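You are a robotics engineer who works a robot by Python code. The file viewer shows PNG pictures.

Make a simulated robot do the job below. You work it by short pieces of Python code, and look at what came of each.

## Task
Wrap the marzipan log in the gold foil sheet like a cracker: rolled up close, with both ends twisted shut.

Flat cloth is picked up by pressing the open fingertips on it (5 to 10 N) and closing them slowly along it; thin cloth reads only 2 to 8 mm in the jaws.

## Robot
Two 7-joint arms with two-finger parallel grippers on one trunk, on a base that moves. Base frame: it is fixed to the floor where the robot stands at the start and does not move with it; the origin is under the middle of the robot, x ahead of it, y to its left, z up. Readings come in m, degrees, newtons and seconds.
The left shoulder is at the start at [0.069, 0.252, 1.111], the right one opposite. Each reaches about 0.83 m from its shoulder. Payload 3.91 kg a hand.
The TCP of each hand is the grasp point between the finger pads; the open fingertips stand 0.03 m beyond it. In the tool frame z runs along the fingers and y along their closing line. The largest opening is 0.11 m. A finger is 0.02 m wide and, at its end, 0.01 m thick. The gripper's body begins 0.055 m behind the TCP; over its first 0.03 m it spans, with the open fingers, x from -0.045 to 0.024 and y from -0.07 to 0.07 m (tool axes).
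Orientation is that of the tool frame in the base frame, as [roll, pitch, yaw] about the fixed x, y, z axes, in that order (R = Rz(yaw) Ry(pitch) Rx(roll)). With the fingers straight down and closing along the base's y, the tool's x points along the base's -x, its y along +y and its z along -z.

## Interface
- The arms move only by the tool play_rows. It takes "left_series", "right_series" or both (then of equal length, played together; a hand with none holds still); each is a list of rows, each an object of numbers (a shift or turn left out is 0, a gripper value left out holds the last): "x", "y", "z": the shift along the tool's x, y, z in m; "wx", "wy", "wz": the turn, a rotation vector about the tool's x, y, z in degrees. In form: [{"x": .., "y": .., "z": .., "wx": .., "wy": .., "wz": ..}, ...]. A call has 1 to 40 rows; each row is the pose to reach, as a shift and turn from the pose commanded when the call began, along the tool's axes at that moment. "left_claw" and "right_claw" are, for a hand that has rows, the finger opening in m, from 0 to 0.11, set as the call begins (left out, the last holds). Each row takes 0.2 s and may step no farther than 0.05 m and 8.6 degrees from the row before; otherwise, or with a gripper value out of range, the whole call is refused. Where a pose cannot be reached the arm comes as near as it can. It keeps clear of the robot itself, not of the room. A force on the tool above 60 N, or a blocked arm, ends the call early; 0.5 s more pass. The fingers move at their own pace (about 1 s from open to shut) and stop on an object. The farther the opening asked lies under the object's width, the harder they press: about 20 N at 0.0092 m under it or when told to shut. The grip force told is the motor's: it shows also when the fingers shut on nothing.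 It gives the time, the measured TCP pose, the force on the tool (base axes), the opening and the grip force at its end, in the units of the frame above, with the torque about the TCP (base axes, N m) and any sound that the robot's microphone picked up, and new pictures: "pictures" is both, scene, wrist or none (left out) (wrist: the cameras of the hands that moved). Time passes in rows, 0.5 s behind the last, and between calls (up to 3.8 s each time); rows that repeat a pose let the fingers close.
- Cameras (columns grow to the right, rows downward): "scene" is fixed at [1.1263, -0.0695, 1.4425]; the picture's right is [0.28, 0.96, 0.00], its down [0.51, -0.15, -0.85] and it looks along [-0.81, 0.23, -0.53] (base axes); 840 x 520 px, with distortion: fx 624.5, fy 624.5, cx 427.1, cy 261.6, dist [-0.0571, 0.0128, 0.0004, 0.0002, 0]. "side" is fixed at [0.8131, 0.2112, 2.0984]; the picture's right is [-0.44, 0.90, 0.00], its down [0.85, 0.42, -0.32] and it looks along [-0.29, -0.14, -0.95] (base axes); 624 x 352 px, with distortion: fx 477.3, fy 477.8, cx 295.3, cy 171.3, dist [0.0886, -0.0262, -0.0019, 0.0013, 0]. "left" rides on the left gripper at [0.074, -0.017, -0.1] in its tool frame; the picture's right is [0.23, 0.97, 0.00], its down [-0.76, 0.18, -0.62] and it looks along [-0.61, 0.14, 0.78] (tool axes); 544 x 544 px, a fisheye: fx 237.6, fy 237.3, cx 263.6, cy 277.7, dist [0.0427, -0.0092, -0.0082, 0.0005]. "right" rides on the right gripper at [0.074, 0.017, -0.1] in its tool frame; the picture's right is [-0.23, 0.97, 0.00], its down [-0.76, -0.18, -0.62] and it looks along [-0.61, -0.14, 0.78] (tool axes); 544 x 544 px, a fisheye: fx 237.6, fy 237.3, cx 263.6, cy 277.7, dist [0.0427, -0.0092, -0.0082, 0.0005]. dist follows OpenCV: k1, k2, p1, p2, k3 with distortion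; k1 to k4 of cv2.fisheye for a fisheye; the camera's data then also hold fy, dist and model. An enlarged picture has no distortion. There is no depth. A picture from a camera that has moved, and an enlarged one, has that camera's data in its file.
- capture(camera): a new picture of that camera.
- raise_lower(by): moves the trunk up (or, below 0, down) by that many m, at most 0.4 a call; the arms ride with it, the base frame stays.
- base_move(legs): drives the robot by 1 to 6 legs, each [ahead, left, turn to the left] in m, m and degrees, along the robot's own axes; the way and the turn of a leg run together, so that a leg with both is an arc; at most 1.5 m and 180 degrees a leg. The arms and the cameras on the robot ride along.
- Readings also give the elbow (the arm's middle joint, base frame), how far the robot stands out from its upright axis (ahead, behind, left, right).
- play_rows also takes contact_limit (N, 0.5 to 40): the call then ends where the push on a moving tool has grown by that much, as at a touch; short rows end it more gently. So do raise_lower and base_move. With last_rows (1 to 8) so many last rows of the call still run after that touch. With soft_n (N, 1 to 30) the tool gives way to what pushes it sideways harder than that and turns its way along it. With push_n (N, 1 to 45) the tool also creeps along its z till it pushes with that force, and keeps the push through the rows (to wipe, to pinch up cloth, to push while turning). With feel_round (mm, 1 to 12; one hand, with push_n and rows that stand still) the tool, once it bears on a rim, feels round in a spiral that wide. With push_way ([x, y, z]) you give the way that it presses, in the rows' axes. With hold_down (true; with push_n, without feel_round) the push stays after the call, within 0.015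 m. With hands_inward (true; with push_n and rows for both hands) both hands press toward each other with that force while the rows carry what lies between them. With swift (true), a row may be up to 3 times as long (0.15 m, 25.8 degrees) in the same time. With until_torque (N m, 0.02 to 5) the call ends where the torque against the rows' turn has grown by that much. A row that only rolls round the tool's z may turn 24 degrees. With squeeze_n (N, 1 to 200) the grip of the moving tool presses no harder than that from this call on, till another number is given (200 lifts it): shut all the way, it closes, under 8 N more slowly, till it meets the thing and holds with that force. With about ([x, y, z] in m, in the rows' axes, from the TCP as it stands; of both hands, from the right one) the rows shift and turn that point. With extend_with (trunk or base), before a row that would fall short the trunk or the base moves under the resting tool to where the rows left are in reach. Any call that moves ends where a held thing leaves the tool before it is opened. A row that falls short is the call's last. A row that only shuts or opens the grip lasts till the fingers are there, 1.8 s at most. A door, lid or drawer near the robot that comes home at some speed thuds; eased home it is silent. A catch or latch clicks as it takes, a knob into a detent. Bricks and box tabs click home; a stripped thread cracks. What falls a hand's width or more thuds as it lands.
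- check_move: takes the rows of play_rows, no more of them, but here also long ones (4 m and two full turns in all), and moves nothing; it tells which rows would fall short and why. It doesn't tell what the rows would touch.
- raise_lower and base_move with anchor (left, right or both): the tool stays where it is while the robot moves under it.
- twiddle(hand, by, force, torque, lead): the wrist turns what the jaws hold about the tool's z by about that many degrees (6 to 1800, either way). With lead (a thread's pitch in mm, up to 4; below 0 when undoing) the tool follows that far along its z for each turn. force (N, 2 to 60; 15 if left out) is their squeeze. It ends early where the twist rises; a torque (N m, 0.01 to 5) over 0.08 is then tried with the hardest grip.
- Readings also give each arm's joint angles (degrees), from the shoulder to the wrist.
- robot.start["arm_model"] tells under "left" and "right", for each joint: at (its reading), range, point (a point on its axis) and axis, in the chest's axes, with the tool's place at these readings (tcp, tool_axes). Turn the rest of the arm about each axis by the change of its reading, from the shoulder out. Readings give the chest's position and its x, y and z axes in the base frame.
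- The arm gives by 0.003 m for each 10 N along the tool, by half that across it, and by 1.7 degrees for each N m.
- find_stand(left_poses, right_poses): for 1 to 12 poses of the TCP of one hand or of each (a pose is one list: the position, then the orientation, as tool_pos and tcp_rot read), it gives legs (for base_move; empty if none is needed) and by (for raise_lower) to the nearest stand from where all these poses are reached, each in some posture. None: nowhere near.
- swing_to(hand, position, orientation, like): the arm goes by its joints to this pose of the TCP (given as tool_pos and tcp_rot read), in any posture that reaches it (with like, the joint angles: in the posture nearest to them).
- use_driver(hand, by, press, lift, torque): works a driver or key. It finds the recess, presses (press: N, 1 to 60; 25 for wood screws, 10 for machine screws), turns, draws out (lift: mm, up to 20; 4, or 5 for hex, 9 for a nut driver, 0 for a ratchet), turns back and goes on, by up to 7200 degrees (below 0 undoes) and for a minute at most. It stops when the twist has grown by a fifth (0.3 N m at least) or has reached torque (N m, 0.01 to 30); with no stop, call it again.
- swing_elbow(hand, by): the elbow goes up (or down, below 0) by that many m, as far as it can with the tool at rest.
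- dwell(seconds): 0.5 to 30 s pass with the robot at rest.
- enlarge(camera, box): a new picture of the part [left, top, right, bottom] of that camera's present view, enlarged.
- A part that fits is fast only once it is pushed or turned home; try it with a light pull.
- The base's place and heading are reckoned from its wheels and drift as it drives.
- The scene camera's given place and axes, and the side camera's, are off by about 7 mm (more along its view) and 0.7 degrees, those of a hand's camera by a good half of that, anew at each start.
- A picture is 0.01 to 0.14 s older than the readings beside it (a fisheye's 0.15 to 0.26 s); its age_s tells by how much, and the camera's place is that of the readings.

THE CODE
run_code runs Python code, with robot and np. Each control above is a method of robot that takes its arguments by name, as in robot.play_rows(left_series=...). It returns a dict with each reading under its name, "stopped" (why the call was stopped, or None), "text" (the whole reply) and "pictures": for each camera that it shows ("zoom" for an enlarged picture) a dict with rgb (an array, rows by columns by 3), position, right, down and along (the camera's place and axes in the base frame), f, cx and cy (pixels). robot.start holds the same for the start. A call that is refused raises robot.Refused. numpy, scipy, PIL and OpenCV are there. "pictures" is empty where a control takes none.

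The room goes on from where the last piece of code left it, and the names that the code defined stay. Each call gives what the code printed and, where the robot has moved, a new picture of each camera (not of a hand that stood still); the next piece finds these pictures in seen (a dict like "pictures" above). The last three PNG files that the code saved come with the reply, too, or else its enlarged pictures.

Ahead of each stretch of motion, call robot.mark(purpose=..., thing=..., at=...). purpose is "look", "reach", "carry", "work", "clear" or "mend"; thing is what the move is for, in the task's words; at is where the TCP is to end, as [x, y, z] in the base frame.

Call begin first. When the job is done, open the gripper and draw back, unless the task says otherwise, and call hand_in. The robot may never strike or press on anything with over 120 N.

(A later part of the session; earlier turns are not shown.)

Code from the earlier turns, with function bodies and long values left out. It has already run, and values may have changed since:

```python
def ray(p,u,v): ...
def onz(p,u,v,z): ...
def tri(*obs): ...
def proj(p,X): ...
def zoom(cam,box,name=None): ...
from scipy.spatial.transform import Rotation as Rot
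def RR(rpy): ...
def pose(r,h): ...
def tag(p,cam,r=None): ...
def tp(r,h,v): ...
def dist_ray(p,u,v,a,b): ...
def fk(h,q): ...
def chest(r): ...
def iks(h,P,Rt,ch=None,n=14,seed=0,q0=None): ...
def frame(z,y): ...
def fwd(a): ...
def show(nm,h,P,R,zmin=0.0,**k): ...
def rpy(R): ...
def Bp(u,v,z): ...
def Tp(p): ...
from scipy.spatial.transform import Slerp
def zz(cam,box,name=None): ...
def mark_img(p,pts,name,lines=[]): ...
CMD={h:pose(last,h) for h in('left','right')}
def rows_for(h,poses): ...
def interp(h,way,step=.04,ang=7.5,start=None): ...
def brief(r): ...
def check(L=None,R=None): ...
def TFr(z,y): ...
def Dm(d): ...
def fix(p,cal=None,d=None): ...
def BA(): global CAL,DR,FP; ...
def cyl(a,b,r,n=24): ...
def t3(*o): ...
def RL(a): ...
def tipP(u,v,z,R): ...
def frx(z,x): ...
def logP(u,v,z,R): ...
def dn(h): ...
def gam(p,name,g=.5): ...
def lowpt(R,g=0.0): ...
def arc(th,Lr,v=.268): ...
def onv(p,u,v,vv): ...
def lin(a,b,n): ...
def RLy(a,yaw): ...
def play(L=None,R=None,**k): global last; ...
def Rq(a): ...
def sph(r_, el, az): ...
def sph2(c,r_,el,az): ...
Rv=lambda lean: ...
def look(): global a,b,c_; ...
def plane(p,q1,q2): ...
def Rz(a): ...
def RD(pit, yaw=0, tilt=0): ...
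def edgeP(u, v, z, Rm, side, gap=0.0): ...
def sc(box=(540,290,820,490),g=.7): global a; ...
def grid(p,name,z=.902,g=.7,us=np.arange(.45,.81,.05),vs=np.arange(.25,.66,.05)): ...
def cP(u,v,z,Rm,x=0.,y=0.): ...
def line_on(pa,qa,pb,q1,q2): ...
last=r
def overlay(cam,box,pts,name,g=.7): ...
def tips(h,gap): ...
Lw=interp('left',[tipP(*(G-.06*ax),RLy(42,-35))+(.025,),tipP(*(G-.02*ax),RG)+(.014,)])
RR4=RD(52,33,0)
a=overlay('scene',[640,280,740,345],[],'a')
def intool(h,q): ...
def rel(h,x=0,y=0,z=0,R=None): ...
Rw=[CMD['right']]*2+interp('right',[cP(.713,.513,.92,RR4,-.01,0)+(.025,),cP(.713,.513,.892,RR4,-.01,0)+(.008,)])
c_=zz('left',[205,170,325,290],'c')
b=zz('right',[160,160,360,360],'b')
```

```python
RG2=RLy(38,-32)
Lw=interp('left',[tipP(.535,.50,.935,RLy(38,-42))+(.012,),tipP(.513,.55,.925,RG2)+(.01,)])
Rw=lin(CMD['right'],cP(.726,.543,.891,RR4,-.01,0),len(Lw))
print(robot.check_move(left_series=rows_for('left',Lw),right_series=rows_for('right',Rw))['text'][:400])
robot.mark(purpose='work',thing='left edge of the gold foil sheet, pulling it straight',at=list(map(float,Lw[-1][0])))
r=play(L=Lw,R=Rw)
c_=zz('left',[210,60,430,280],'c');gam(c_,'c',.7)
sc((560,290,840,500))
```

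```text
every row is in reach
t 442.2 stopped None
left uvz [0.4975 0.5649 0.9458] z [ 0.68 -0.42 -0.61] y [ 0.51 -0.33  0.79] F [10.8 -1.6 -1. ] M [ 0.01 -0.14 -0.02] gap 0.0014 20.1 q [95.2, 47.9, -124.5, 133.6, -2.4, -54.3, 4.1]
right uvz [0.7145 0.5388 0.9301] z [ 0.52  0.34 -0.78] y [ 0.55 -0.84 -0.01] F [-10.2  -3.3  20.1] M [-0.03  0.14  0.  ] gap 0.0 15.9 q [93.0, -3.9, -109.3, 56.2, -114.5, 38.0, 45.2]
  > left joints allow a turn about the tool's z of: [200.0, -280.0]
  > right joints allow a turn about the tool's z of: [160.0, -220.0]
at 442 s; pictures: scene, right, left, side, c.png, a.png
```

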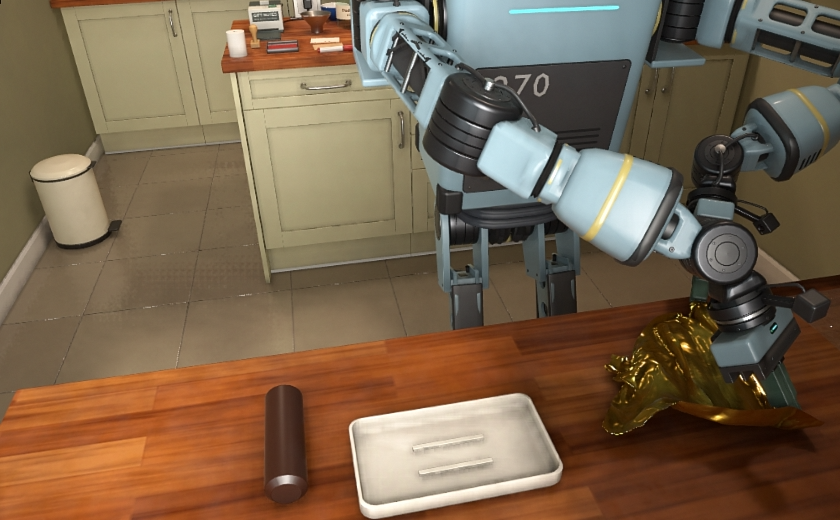

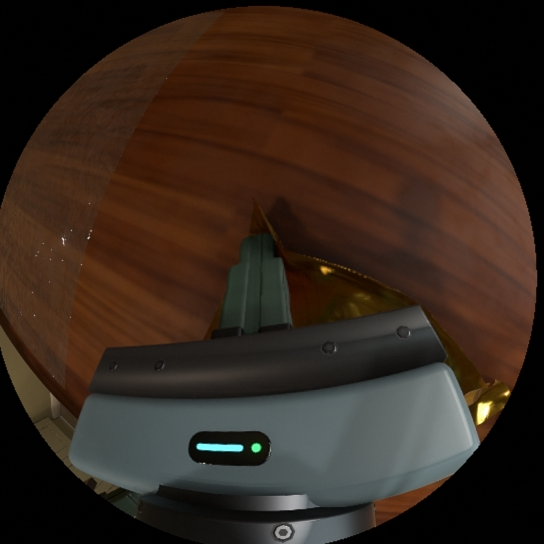

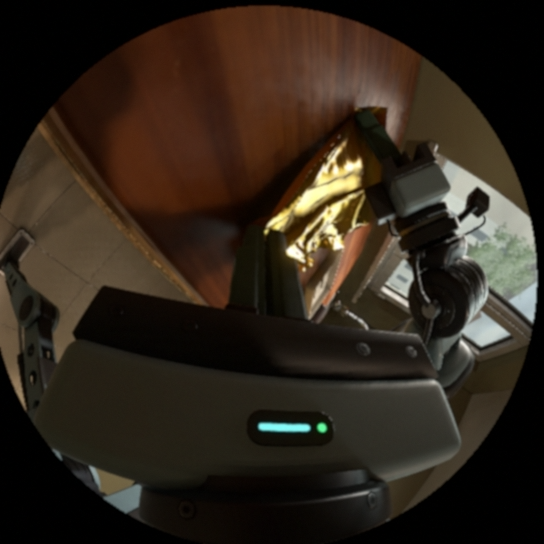

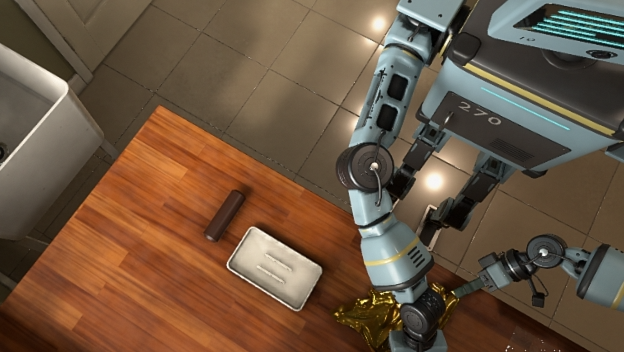

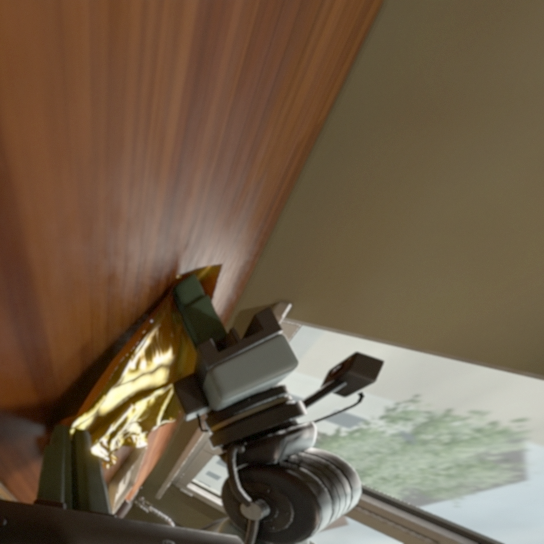

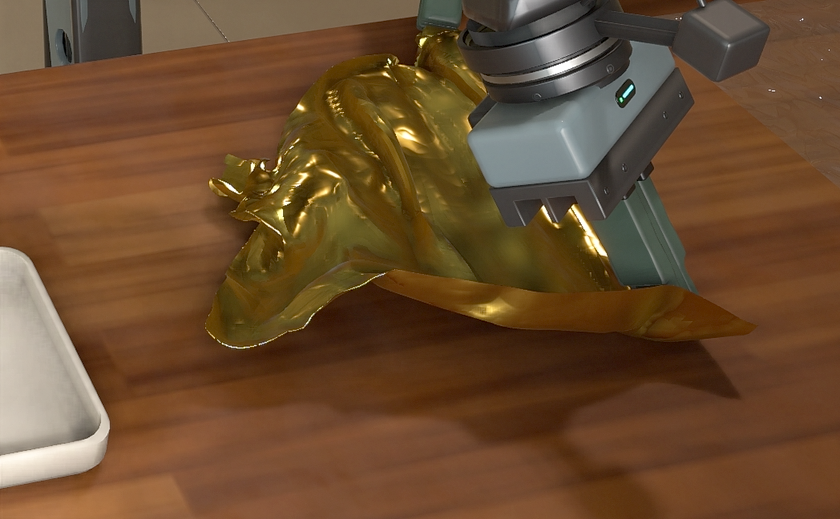

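```python
a=zz('scene',[590,330,670,390],'a');gam(a,'a',.6)
b=zz('side',[345,280,401,312],'b');gam(b,'b',.7)
```

```text
at 442 s; pictures: a.png, b.png
```

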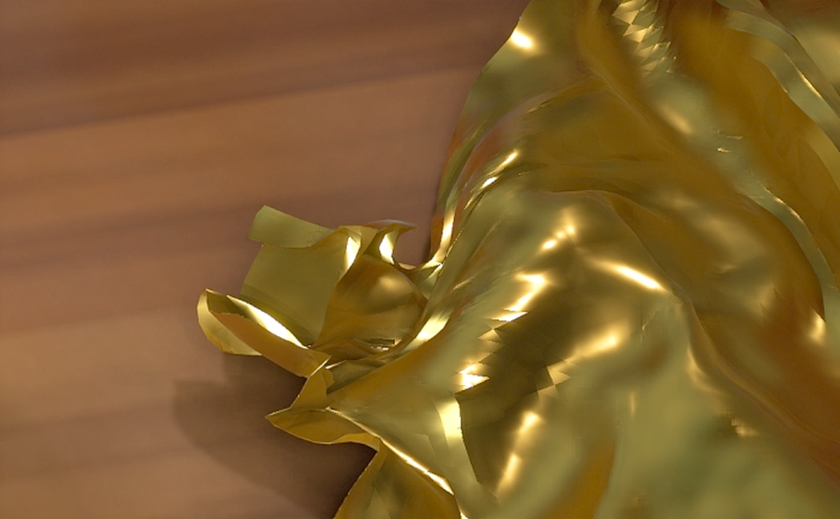

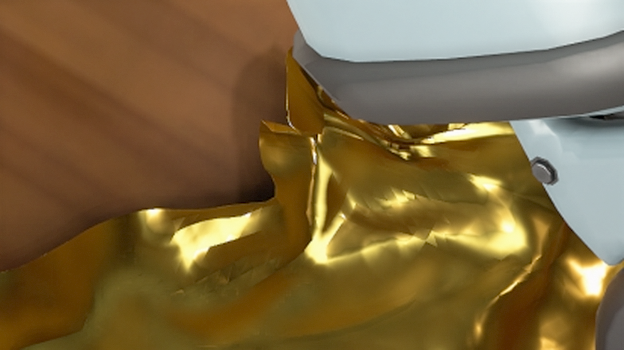

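```python
A=fix(a)
print([np.round(Tp(onz(A,265,206,z)),3) for z in(.905,.92,.935)]); print('pleat1',t3((a,207,290),(b,291,47)),'pleat2',t3((a,266,416),(b,262,121)))
def RRy(a_,yaw): return RLy(a_,yaw)@np.diag([-1,-1,1.])
for nm,f in(('RRy',RRy),('RLy',RLy)):
    RA=f(42,55)
    Rw=interp('right',[cP(.72,.54,.905,RR4,-.01,0)+(.008,),cP(.705,.525,.965,RR4,-.01,0)+(.03,),tipP(.62,.38,1.0,Slerp([0,1],Rot.from_matrix([RR4,RA]))(.6).as_matrix()),tipP(.555,.315,.965,RA)],ang=8.4)
    Rt=Rw+interp('right',[tipP(.58,.35,.92,RA),tipP(.51,.30,.925,f(40,45))],start=Rw[-1])
    print(nm,len(Rw),robot.check_move(right_series=rows_for('right',Rt))['text'][:400])
```

```text
[array([0.574, 0.397, 0.905]), array([0.589, 0.387, 0.92 ]), array([0.605, 0.377, 0.935])]
pleat1 (array([0.6034, 0.3716, 0.9187]), [0.0005, 0.0005]) pleat2 (array([0.6191, 0.3746, 0.908 ]), [0.0002, 0.0002])
RRy 15 every row is in reach
RLy 19 every row is in reach
at 442 s; pictures: scene, side
```

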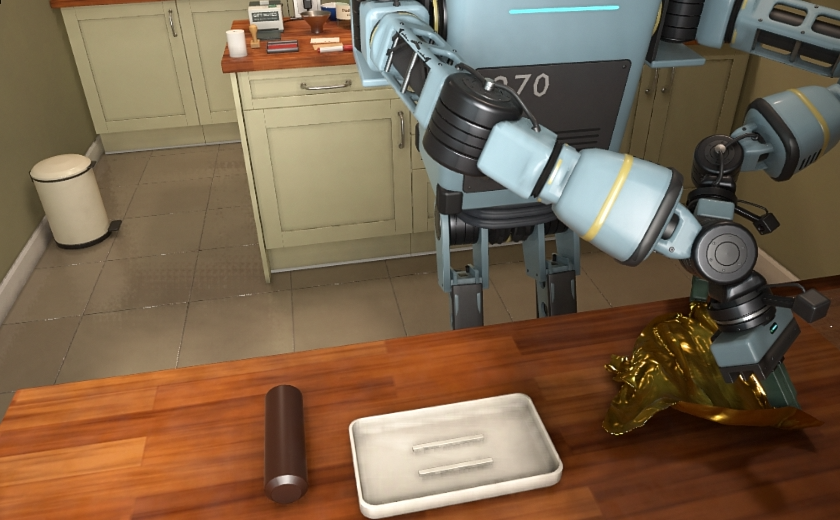

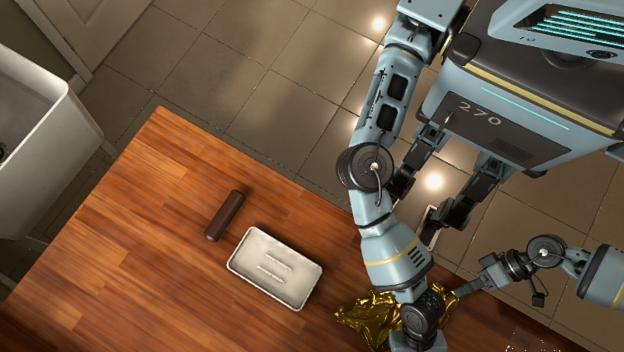

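```python
RA=RRy(42,55)
r=play(L=[tipP(.519,.549,.925,RG2)],R=interp('right',[cP(.718,.539,.903,RR4,-.01,0)+(.007,),cP(.71,.533,.915,RR4,-.01,0)]))
Rw=interp('right',[cP(.69,.52,.965,RR4,-.01,0)+(.03,),tipP(.61,.40,1.0,Slerp([0,1],Rot.from_matrix([RR4,RA]))(.6).as_matrix()),tipP(.56,.352,.955,RA)],ang=8.4)
robot.mark(purpose='reach',thing='near right corner of the gold foil sheet',at=list(map(float,Rw[-1][0])))
r=play(R=Rw,right_claw=.022)
a=zz('scene',[575,315,675,390],'a');gam(a,'a',.6)
c_=zz('right',[200,150,340,290],'c');gam(c_,'c',.6)
```

```text
t 444.2 stopped None
left uvz [0.4985 0.5628 0.9436] z [ 0.67 -0.42 -0.61] y [ 0.52 -0.33  0.79] F [ 0.7 -0.7  0.4] M [ 0.02 -0.02 -0.01] gap 0.0015 20.4 q [95.2, 47.4, -124.2, 133.5, -1.4, -54.5, 3.9]
right uvz [0.7019 0.5278 0.9456] z [ 0.52  0.34 -0.79] y [ 0.54 -0.84 -0.  ] F [-0.1  0.5  0.5] M [0.01 0.01 0.  ] gap 0.0 15.7 q [95.8, 0.3, -109.4, 65.5, -118.0, 40.8, 51.1]
  > left joints allow a turn about the tool's z of: [200.0, -280.0]
  > right joints allow a turn about the tool's z of: [160.0, -230.0]
t 447.1 stopped None
left uvz [0.4986 0.5633 0.9435] z [ 0.67 -0.42 -0.61] y [ 0.52 -0.33  0.79] F [ 0.2 -0.2  0.3] M [-0.01 -0.02 -0.01] gap 0.0015 20.0 q [95.3, 47.5, -124.2, 133.6, -1.4, -54.5, 3.9]
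right uvz [0.5484 0.3315 0.9759] z [ 0.42  0.61 -0.67] y [-0.38 -0.55 -0.75] F [ 0.6  0.2 -0.3] M [-0.03 -0.02 -0.03] gap 0.0221 0.1 q [80.9, 52.2, -92.0, 120.6, -130.1, 35.3, 116.3]
  > right joints allow a turn about the tool's z of: [120.0, -340.0]
at 447 s; pictures: scene, right, side, a.png, c.png
```

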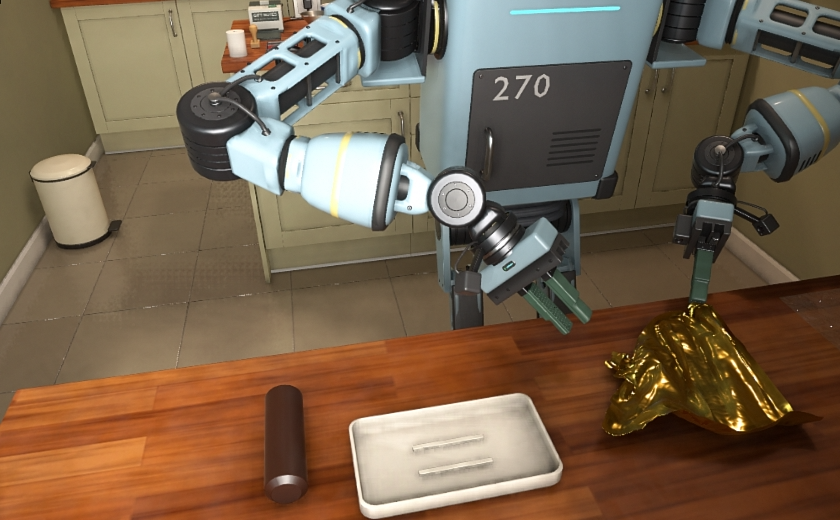

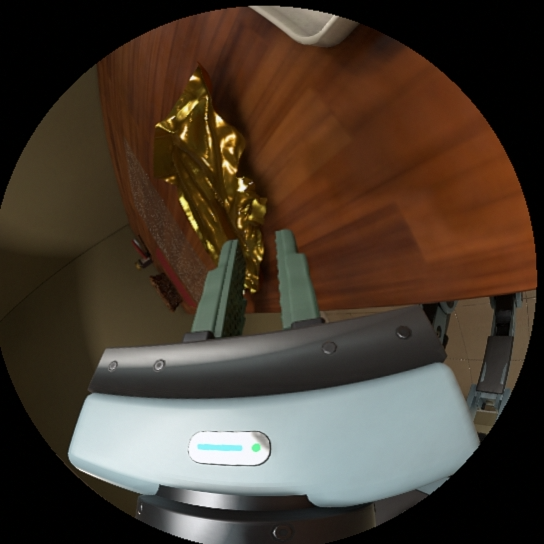

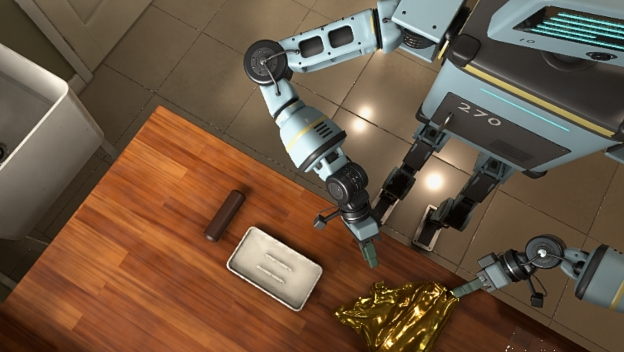

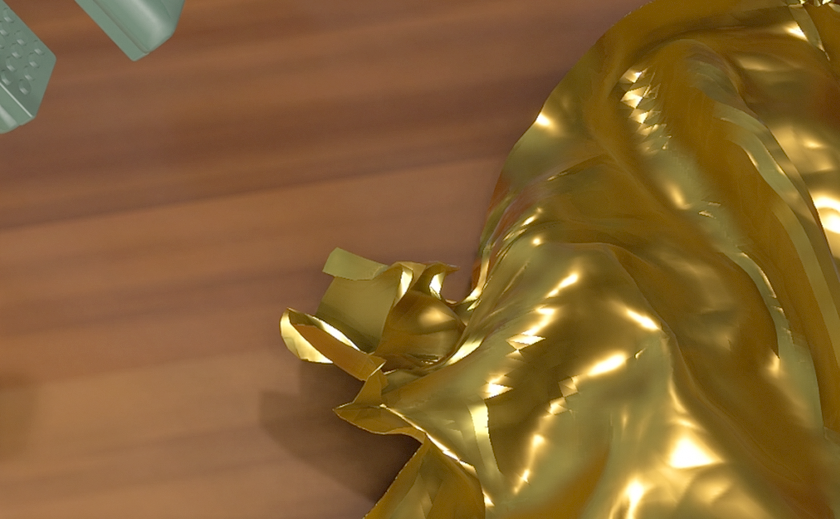

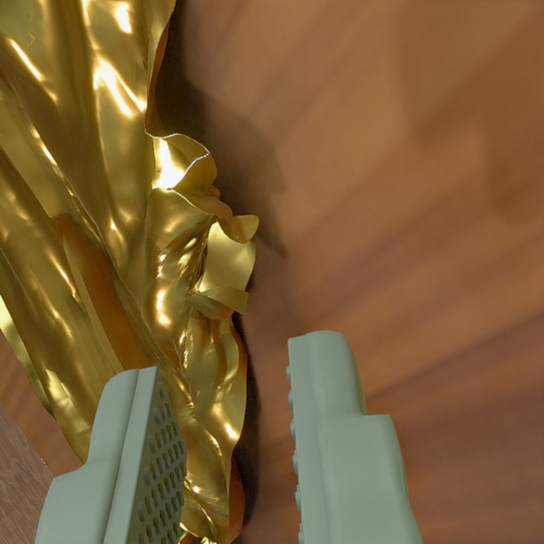

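```python
b=zz('side',[358,272,400,300],'b');gam(b,'b',.7)
for nm,q1,q2 in[('corner',(337,248),(246,313)),('c2',(323,272),(248,293)),('c3',(385,265),(205,292)),('base',(315,318),(256,245)),('pleat1',(290,310),(245,240))]:
    x,e=t3((a,*q1),(c_,*q2));print(nm,x,e)
c_=zz('right',[225,170,285,230],'c');gam(c_,'c',.6)
```

```text
corner [0.5788 0.3949 0.9154] [0.001, 0.001]
c2 [0.5824 0.3906 0.9139] [0.0014, 0.0014]
c3 [0.589  0.3988 0.9194] [0.0012, 0.0012]
base [0.5902 0.3856 0.909 ] [0.0003, 0.0003]
pleat1 [0.5918 0.3793 0.9144] [0.001, 0.001]
at 447 s; pictures: b.png, c.png
```

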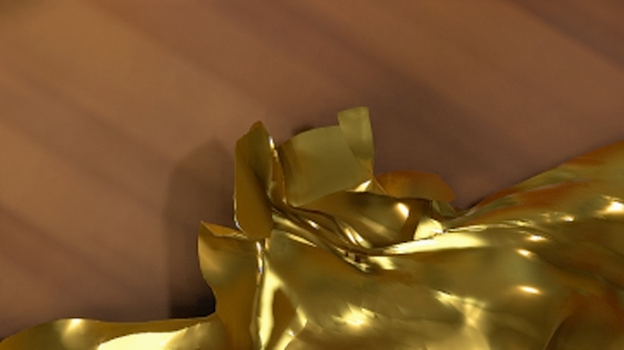

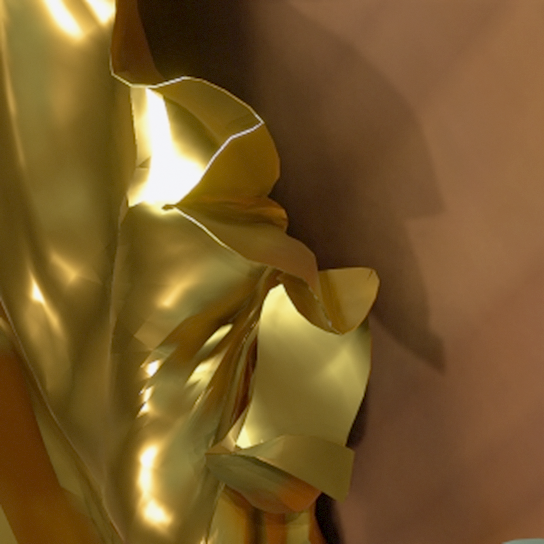

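```python
RA=RRy(42,50)
def lowP(u,v,z,Rm,gap,s=1): return cP(u,v,z,Rm,0,s*gap/2)   # inner tip edge of the lower finger
Rw=interp('right',[lowP(.566,.383,.914,RA,.016)+(.02,),lowP(.572,.391,.9088,RA,.016)+(.008,),lowP(.581,.401,.9088,RA,.016)+(.006,)])
r=play(R=Rw,right_claw=.016)
c_=zz('right',[205,180,305,280],'c');gam(c_,'c',.6)
a=zz('scene',[575,315,675,390],'a');gam(a,'a',.6)
```

```text
t 449.1 stopped None
left uvz [0.4986 0.5631 0.944 ] z [ 0.67 -0.42 -0.61] y [ 0.52 -0.33  0.79] F [0.5 0.3 0.7] M [ 0.02 -0.03 -0.02] gap 0.0015 19.6 q [95.4, 47.5, -124.2, 133.6, -1.4, -54.5, 3.8]
right uvz [0.5711 0.387  0.936 ] z [ 0.48  0.57 -0.67] y [-0.43 -0.51 -0.75] F [-0.3  0.2  0.1] M [0.01 0.01 0.01] gap 0.0158 0.0 q [74.6, 39.8, -89.8, 112.1, -143.9, 39.9, 128.6]
  > right joints allow a turn about the tool's z of: [110.0, -340.0]
at 449 s; pictures: scene, right, side, c.png, a.png
```

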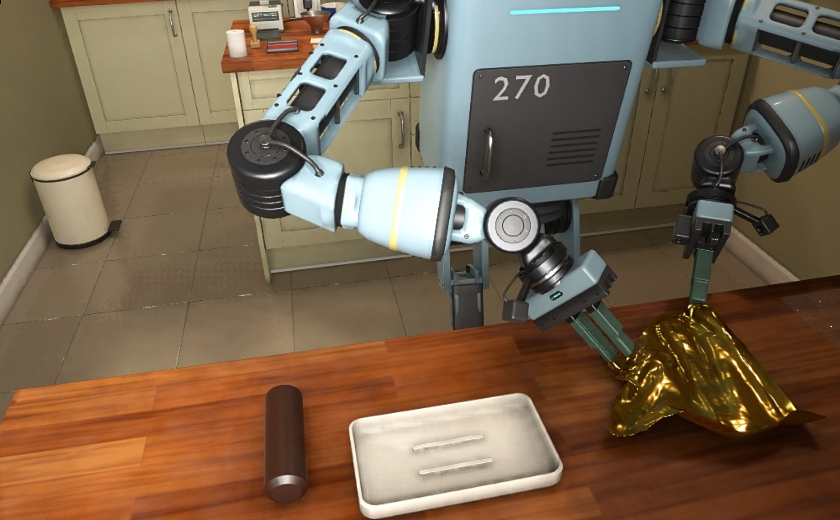

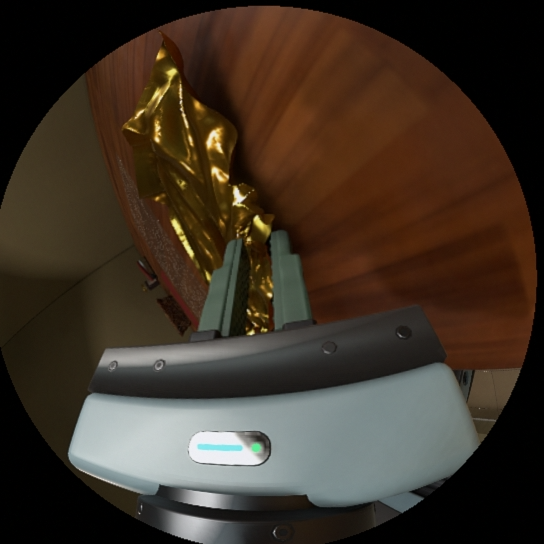

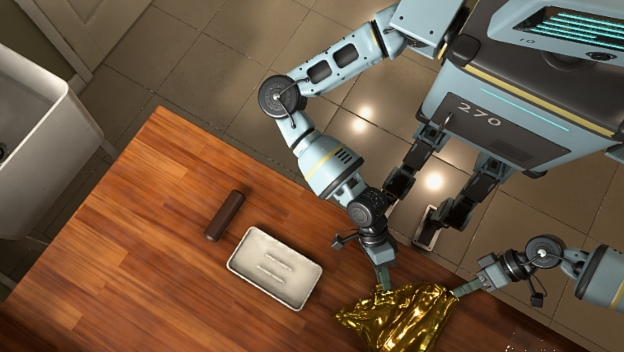

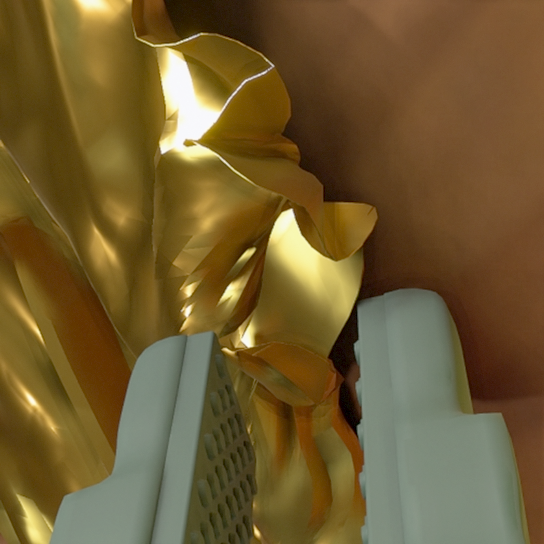

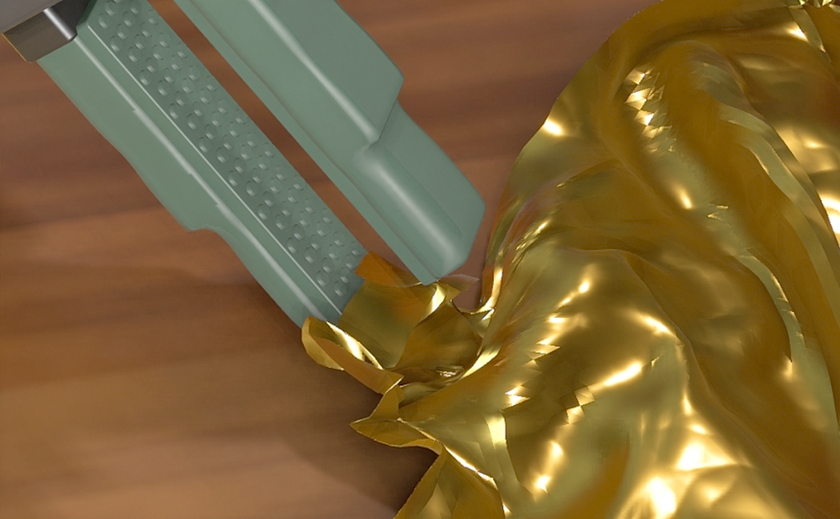

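```python
RA=RRy(50,50)
Rw=interp('right',[lowP(.5775,.4035,.9085,RRy(46,50),.016),lowP(.582,.409,.9076,RA,.016)+(.004,)])
r=play(R=Rw)
c_=zz('right',[205,180,305,280],'c');gam(c_,'c',.6)
a=zz('scene',[575,315,675,390],'a');gam(a,'a',.6)
```

```text
t 450.6 stopped None
left uvz [0.4984 0.5631 0.9434] z [ 0.67 -0.42 -0.61] y [ 0.52 -0.33  0.79] F [ 0.2 -0.7 -0.3] M [ 0.01 -0.04 -0.01] gap 0.0015 19.7 q [95.3, 47.4, -124.2, 133.6, -1.4, -54.5, 3.9]
right uvz [0.575  0.3974 0.9348] z [ 0.41  0.5  -0.76] y [-0.49 -0.58 -0.65] F [ 0.2  0.2 -0.2] M [-0.01  0.02  0.03] gap 0.0158 0.1 q [79.3, 35.5, -91.6, 109.4, -134.3, 47.4, 125.5]
  > right joints allow a turn about the tool's z of: [110.0, -360.0]
at 451 s; pictures: scene, right, side, c.png, a.png
```

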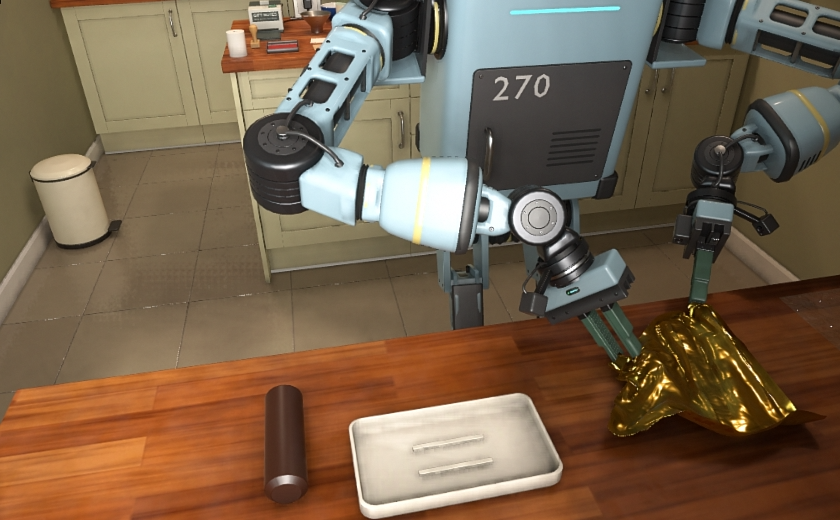

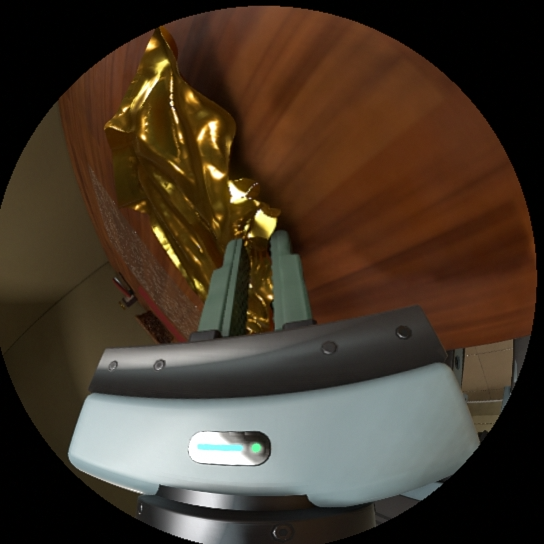

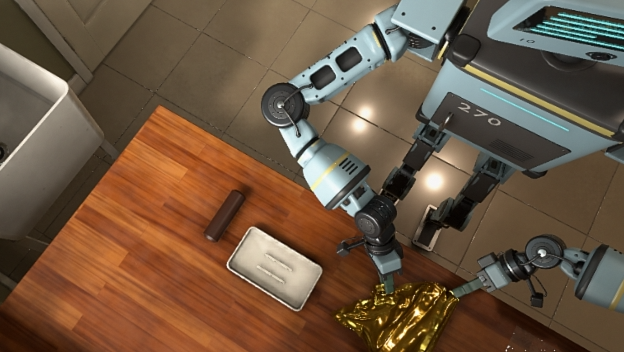

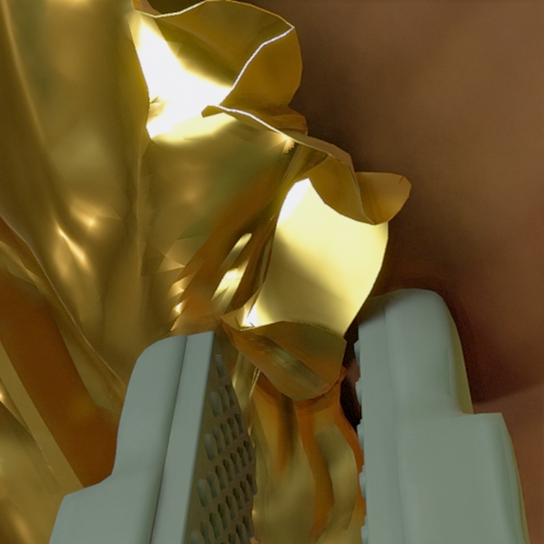

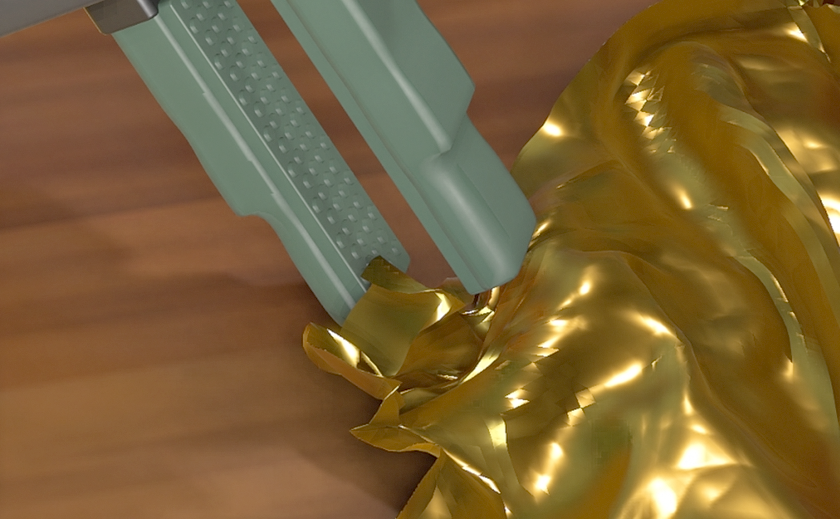

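```python
Rw=[lowP(.584,.411,.9072,RRy(54,50),.008),lowP(.586,.4135,.9068,RRy(56,50),.002),lowP(.586,.4135,.9068,RRy(56,50),.002)]
r=play(R=Rw,right_claw=0.,squeeze_n=200)
c_=zz('right',[205,180,305,280],'c');gam(c_,'c',.6)
a=zz('scene',[575,315,675,390],'a');gam(a,'a',.6)
```

```text
t 451.4 stopped None
left uvz [0.4984 0.5631 0.9434] z [ 0.67 -0.42 -0.61] y [ 0.52 -0.33  0.79] F [0.3 0.4 0.2] M [-0.01  0.01 -0.02] gap 0.0015 20.2 q [95.3, 47.4, -124.2, 133.6, -1.4, -54.5, 3.9]
right uvz [0.5756 0.4008 0.9323] z [ 0.36  0.43 -0.83] y [-0.53 -0.64 -0.56] F [ 0.2 -0.8 -0.3] M [ 0.01  0.   -0.04] gap 0.0001 11.9 q [82.0, 32.4, -92.6, 106.3, -127.6, 52.3, 122.7]
  > right joints allow a turn about the tool's z of: [100.0, -360.0]
at 451 s; pictures: scene, right, side, c.png, a.png
```

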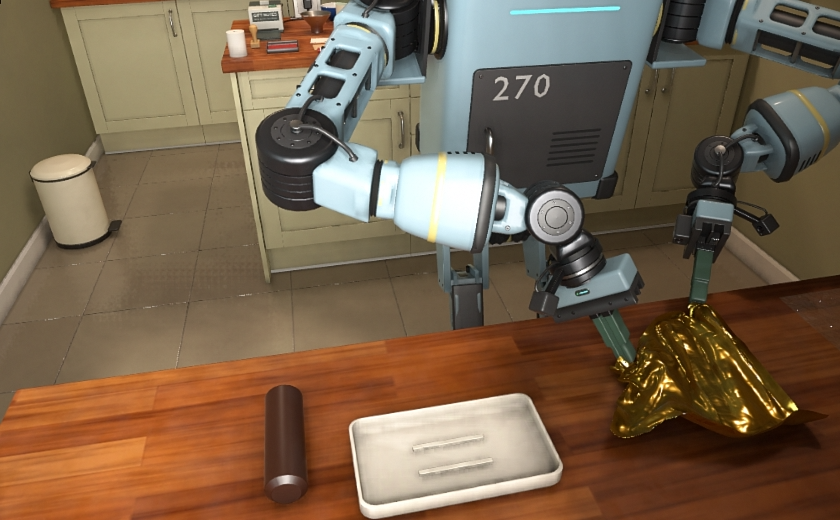

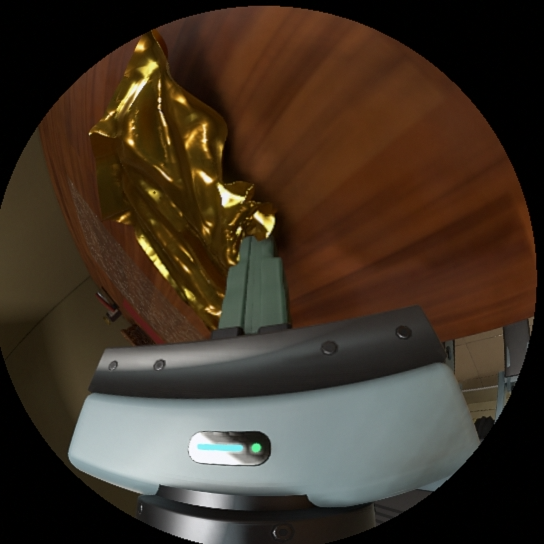

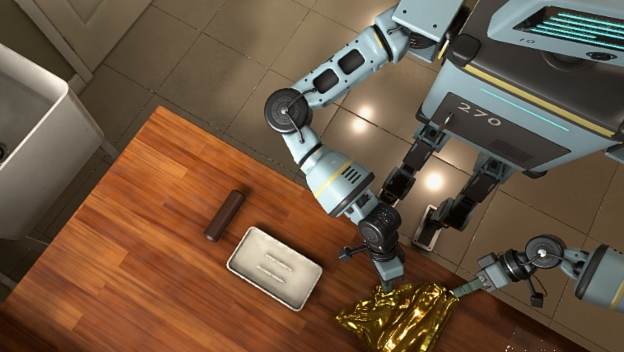

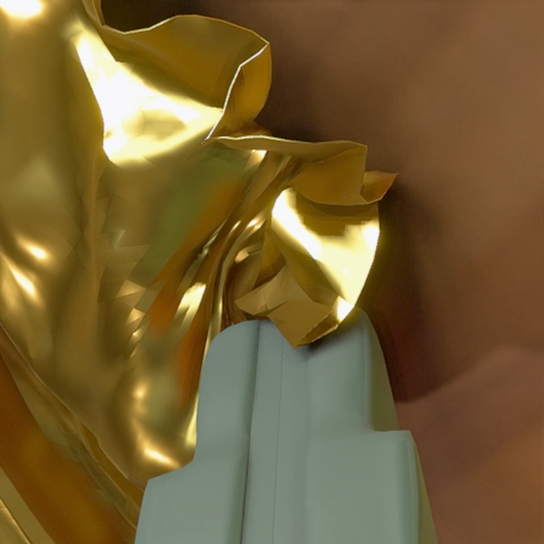

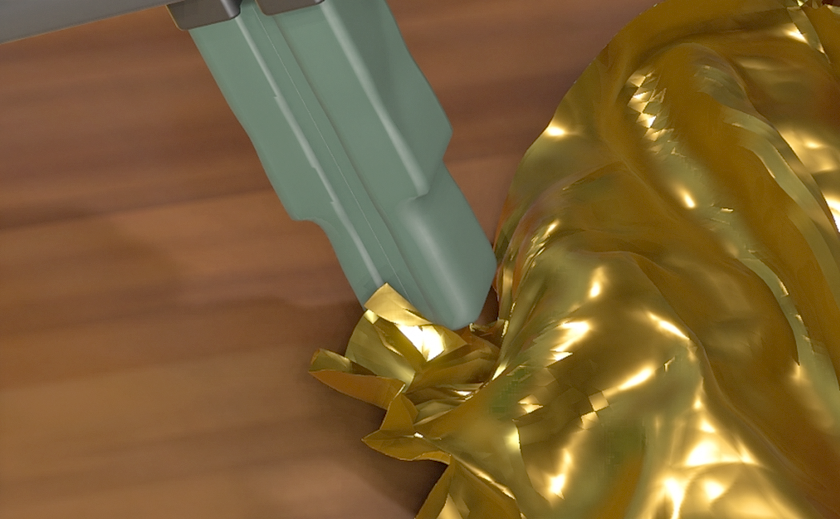

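```python
for nm,q1,q2 in[('corner',(387,284),(297,346)),('c2',(363,305),(340,322)),('low',(345,355),(380,215)),('curl in',(467,345),(235,300)),('pleat1',(310,373),(398,175)),('pleat1b',(318,349),(365,205))]:
    x,e=t3((a,*q1),(c_,*q2));print(nm,x,e,intool('right',x))
```

```text
corner [0.5936 0.3966 0.918 ] [0.0002, 0.0002] [0.0165 0.001  0.0166]
c2 [0.5924 0.3937 0.9131] [0.0008, 0.0008] [0.0175 0.0063 0.019 ]
low [0.5974 0.3882 0.905 ] [0.0004, 0.0004] [0.0247 0.0117 0.0252]
curl in [0.6028 0.4097 0.9089] [0.0005, 0.0005] [ 0.0152 -0.0071  0.033 ]
pleat1 [0.599  0.3814 0.9046] [0.0008, 0.0008] [0.0304 0.0153 0.0232]
pleat1b [0.599  0.382  0.9104] [0.0008, 0.0008] [0.03   0.0117 0.0186]
at 451 s; pictures: none, as the robot has not moved
```

```python
r=play(R=[rel('right',0,-.003,-.0055)])
r=play(R=[rel('right'),rel('right',.005,0,0),rel('right',.011,0,0)],right_claw=.02)
c_=zz('right',[205,180,305,280],'c');gam(c_,'c',.6)
a=zz('scene',[575,315,675,390],'a');gam(a,'a',.6)
```

```text
t 451.9 stopped None
left uvz [0.4984 0.5631 0.9435] z [ 0.67 -0.42 -0.61] y [ 0.52 -0.33  0.79] F [ 0.4 -1.1  0.3] M [0.01 0.01 0.02] gap 0.0015 19.8 q [95.3, 47.4, -124.2, 133.6, -1.4, -54.5, 3.9]
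right uvz [0.5756 0.4016 0.9394] z [ 0.36  0.43 -0.83] y [-0.53 -0.64 -0.56] F [ 0.3 -0.2  1.3] M [-0.01  0.02  0.02] gap 0.0001 11.5 q [82.5, 32.6, -92.2, 107.1, -127.1, 53.0, 122.8]
  > right joints allow a turn about the tool's z of: [100.0, -360.0]
t 453.3 stopped None
left uvz [0.4984 0.5631 0.9433] z [ 0.67 -0.42 -0.61] y [ 0.52 -0.33  0.79] F [-0.3  0.3  0.5] M [-0.03 -0.   -0.01] gap 0.0015 19.8 q [95.2, 47.4, -124.2, 133.5, -1.4, -54.4, 3.9]
right uvz [0.5853 0.3948 0.9391] z [ 0.36  0.43 -0.83] y [-0.53 -0.64 -0.56] F [ 0.3 -0.1 -0.2] M [0.04 0.02 0.  ] gap 0.0201 0.0 q [83.5, 33.1, -93.1, 105.6, -125.2, 51.4, 121.1]
  > right joints allow a turn about the tool's z of: [110.0, -350.0]
at 453 s; pictures: scene, right, side, c.png, a.png
```

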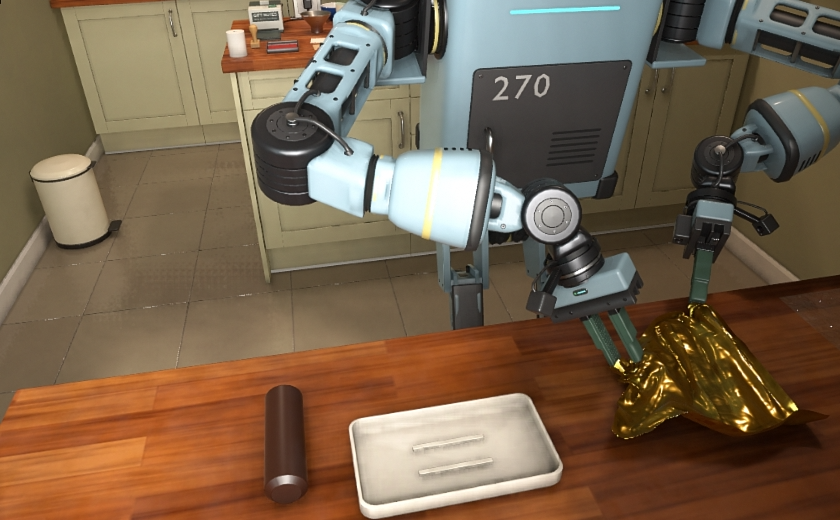

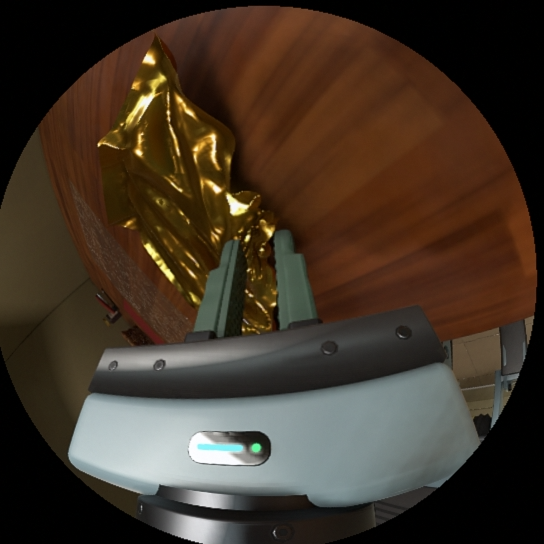

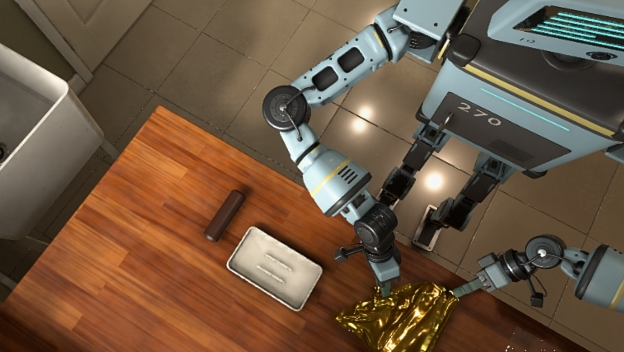

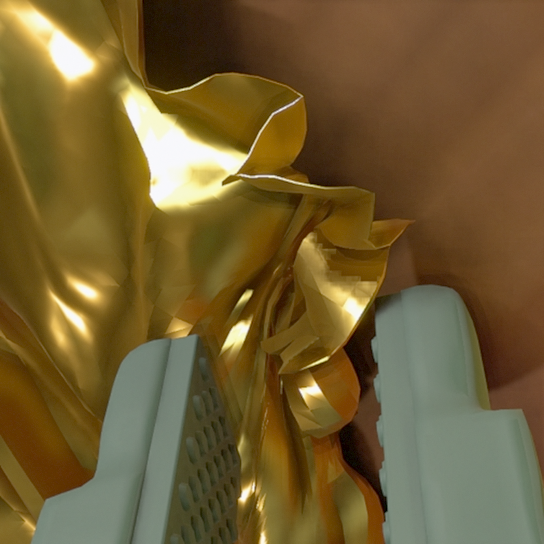

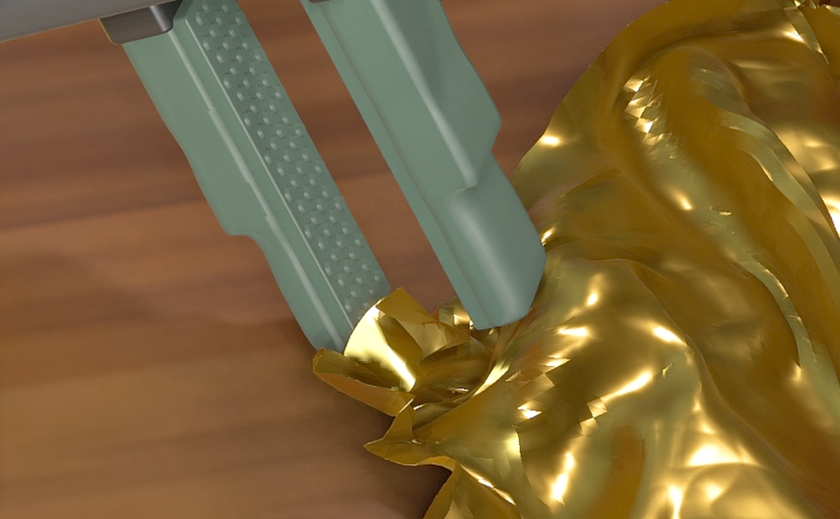

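```python
for nm,q1,q2 in[('corner',(400,288),(278,372)),('c2',(376,305),(328,358)),('low',(345,353),(385,270)),('curl in',(470,340),(262,347))]:
    x,e=t3((a,*q1),(c_,*q2));print(nm,x,e,intool('right',x))
```

```text
corner [0.6003 0.3953 0.9242] [0.0013, 0.0013] [0.0111 0.0001 0.0179]
c2 [0.5976 0.3932 0.9188] [0.0017, 0.0017] [0.0105 0.0059 0.0206]
low [0.6    0.3872 0.9096] [0.0011, 0.0011] [0.0161 0.0135 0.0265]
curl in [0.604  0.4095 0.9121] [0.0013, 0.0013] [ 0.0049 -0.0042  0.0353]
at 453 s; pictures: none, as the robot has not moved
```

```python
r=play(R=[rel('right',.002,.003,-.003),rel('right',.007,.003,-.003)])
r=play(R=[rel('right',.001,0,.001),rel('right',.001,0,.002),rel('right',.001,0,.002)],right_claw=0.)
c_=zz('right',[205,180,305,280],'c');gam(c_,'c',.6)
a=zz('scene',[575,315,675,390],'a');gam(a,'a',.6)
```

```text
t 454.0 stopped None
left uvz [0.4985 0.563  0.9434] z [ 0.67 -0.42 -0.61] y [ 0.52 -0.33  0.79] F [ 0.2  0.5 -0.4] M [ 0.    0.   -0.03] gap 0.0015 19.9 q [95.2, 47.4, -124.2, 133.5, -1.4, -54.5, 3.9]
right uvz [0.5872 0.3863 0.9397] z [ 0.36  0.43 -0.83] y [-0.53 -0.64 -0.56] F [-0.7  0.4  0.7] M [-0.01 -0.    0.02] gap 0.0201 0.1 q [83.6, 34.4, -92.9, 105.9, -124.5, 51.0, 119.9]
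  > right joints allow a turn about the tool's z of: [110.0, -350.0]
t 454.8 stopped None
left uvz [0.4985 0.5631 0.9434] z [ 0.67 -0.42 -0.61] y [ 0.52 -0.33  0.79] F [-0.4  1.  -0.1] M [-0.01 -0.02 -0.01] gap 0.0015 20.0 q [95.2, 47.4, -124.2, 133.5, -1.4, -54.5, 3.9]
right uvz [0.5889 0.3858 0.9381] z [ 0.36  0.43 -0.83] y [-0.53 -0.64 -0.56] F [-0.7 -1.1  0.6] M [-0.    0.03 -0.03] gap 0.0017 19.4 q [83.5, 34.1, -92.9, 105.2, -124.4, 50.7, 119.5]
  > right joints allow a turn about the tool's z of: [110.0, -350.0]
at 455 s; pictures: scene, right, side, c.png, a.png
```

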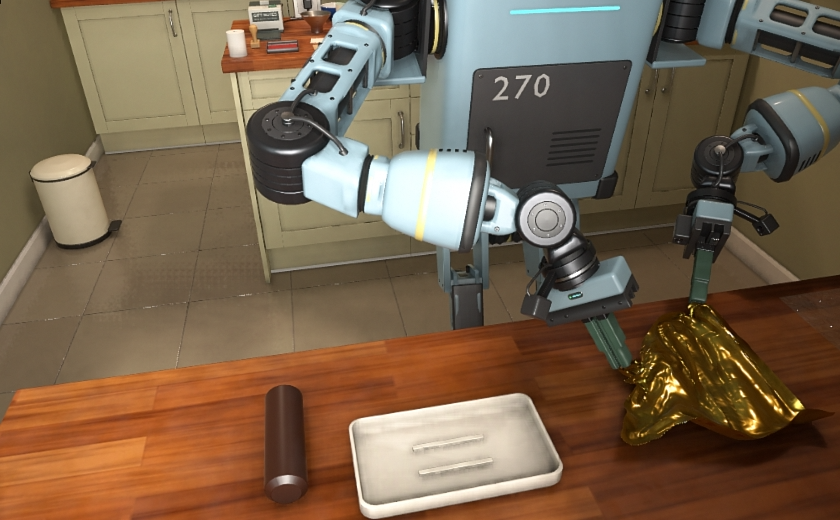

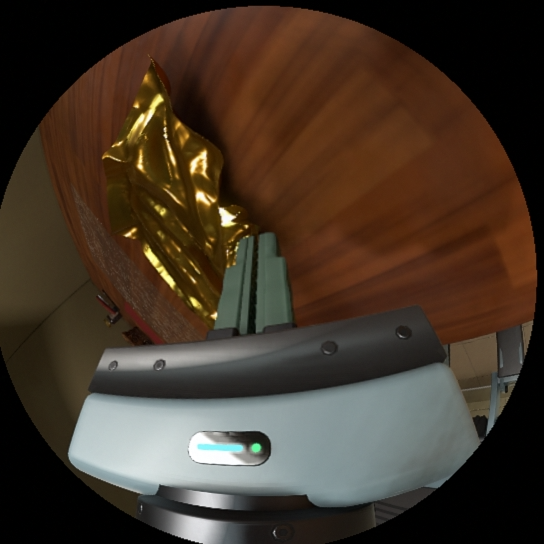

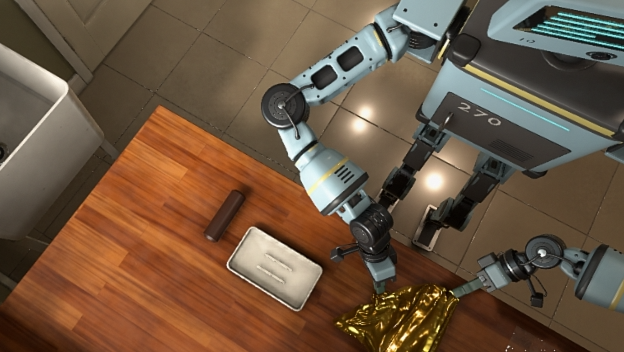

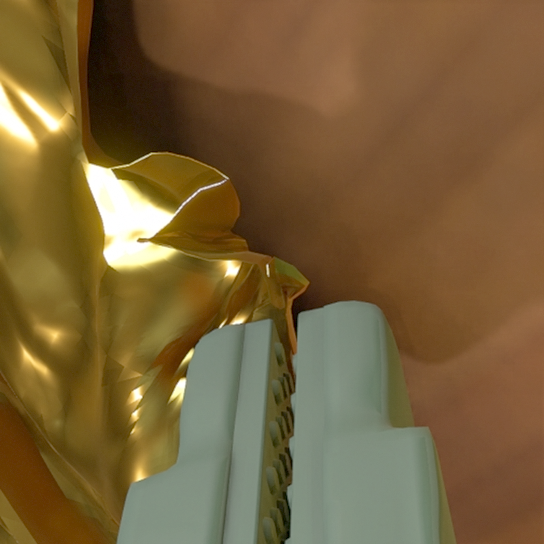

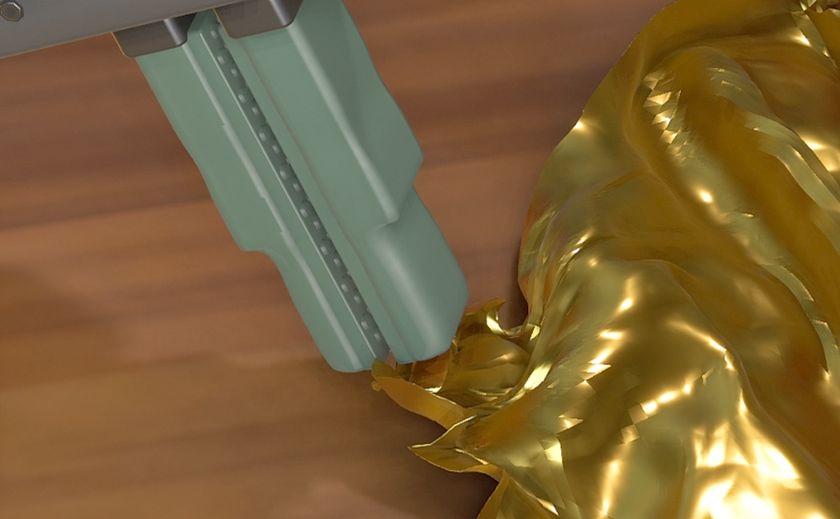

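```python
RA2=RRy(44,45)
Rw=interp('right',[tipP(.58,.38,.925,RRy(52,50))+(.012,),tipP(.52,.315,.925,RA2)+(.011,)])
Lw=lin(CMD['left'],tipP(.519,.555,.925,RLy(38,-40)),len(Rw))
print(robot.check_move(left_series=rows_for('left',Lw),right_series=rows_for('right',Rw))['text'][:400])
robot.mark(purpose='work',thing='near edge of the gold foil sheet, pulling it straight',at=list(map(float,Rw[-1][0])))
r=play(L=Lw,R=Rw)
sc((510,270,840,490))
b=zz('side',[320,255,492,352],'b');gam(b,'b',.7)
```

```text
every row is in reach
t 457.7 stopped None
left uvz [0.5008 0.5698 0.9441] z [ 0.6  -0.51 -0.62] y [ 0.47 -0.4   0.79] F [ 0.2 -2.3 -0.2] M [-0.05  0.01 -0.05] gap 0.0015 19.5 q [98.7, 51.2, -126.8, 131.6, -1.6, -41.6, -1.1]
right uvz [0.5054 0.2988 0.9453] z [ 0.5   0.52 -0.69] y [-0.49 -0.49 -0.72] F [0.3 1.4 0. ] M [0.04 0.01 0.04] gap 0.0017 20.5 q [71.3, 57.9, -90.0, 129.5, -149.5, 42.6, 134.2]
  > left joints allow a turn about the tool's z of: [190.0, -290.0]
  > right joints allow a turn about the tool's z of: [110.0, -330.0]
at 458 s; pictures: scene, right, left, side, a.png, b.png
```

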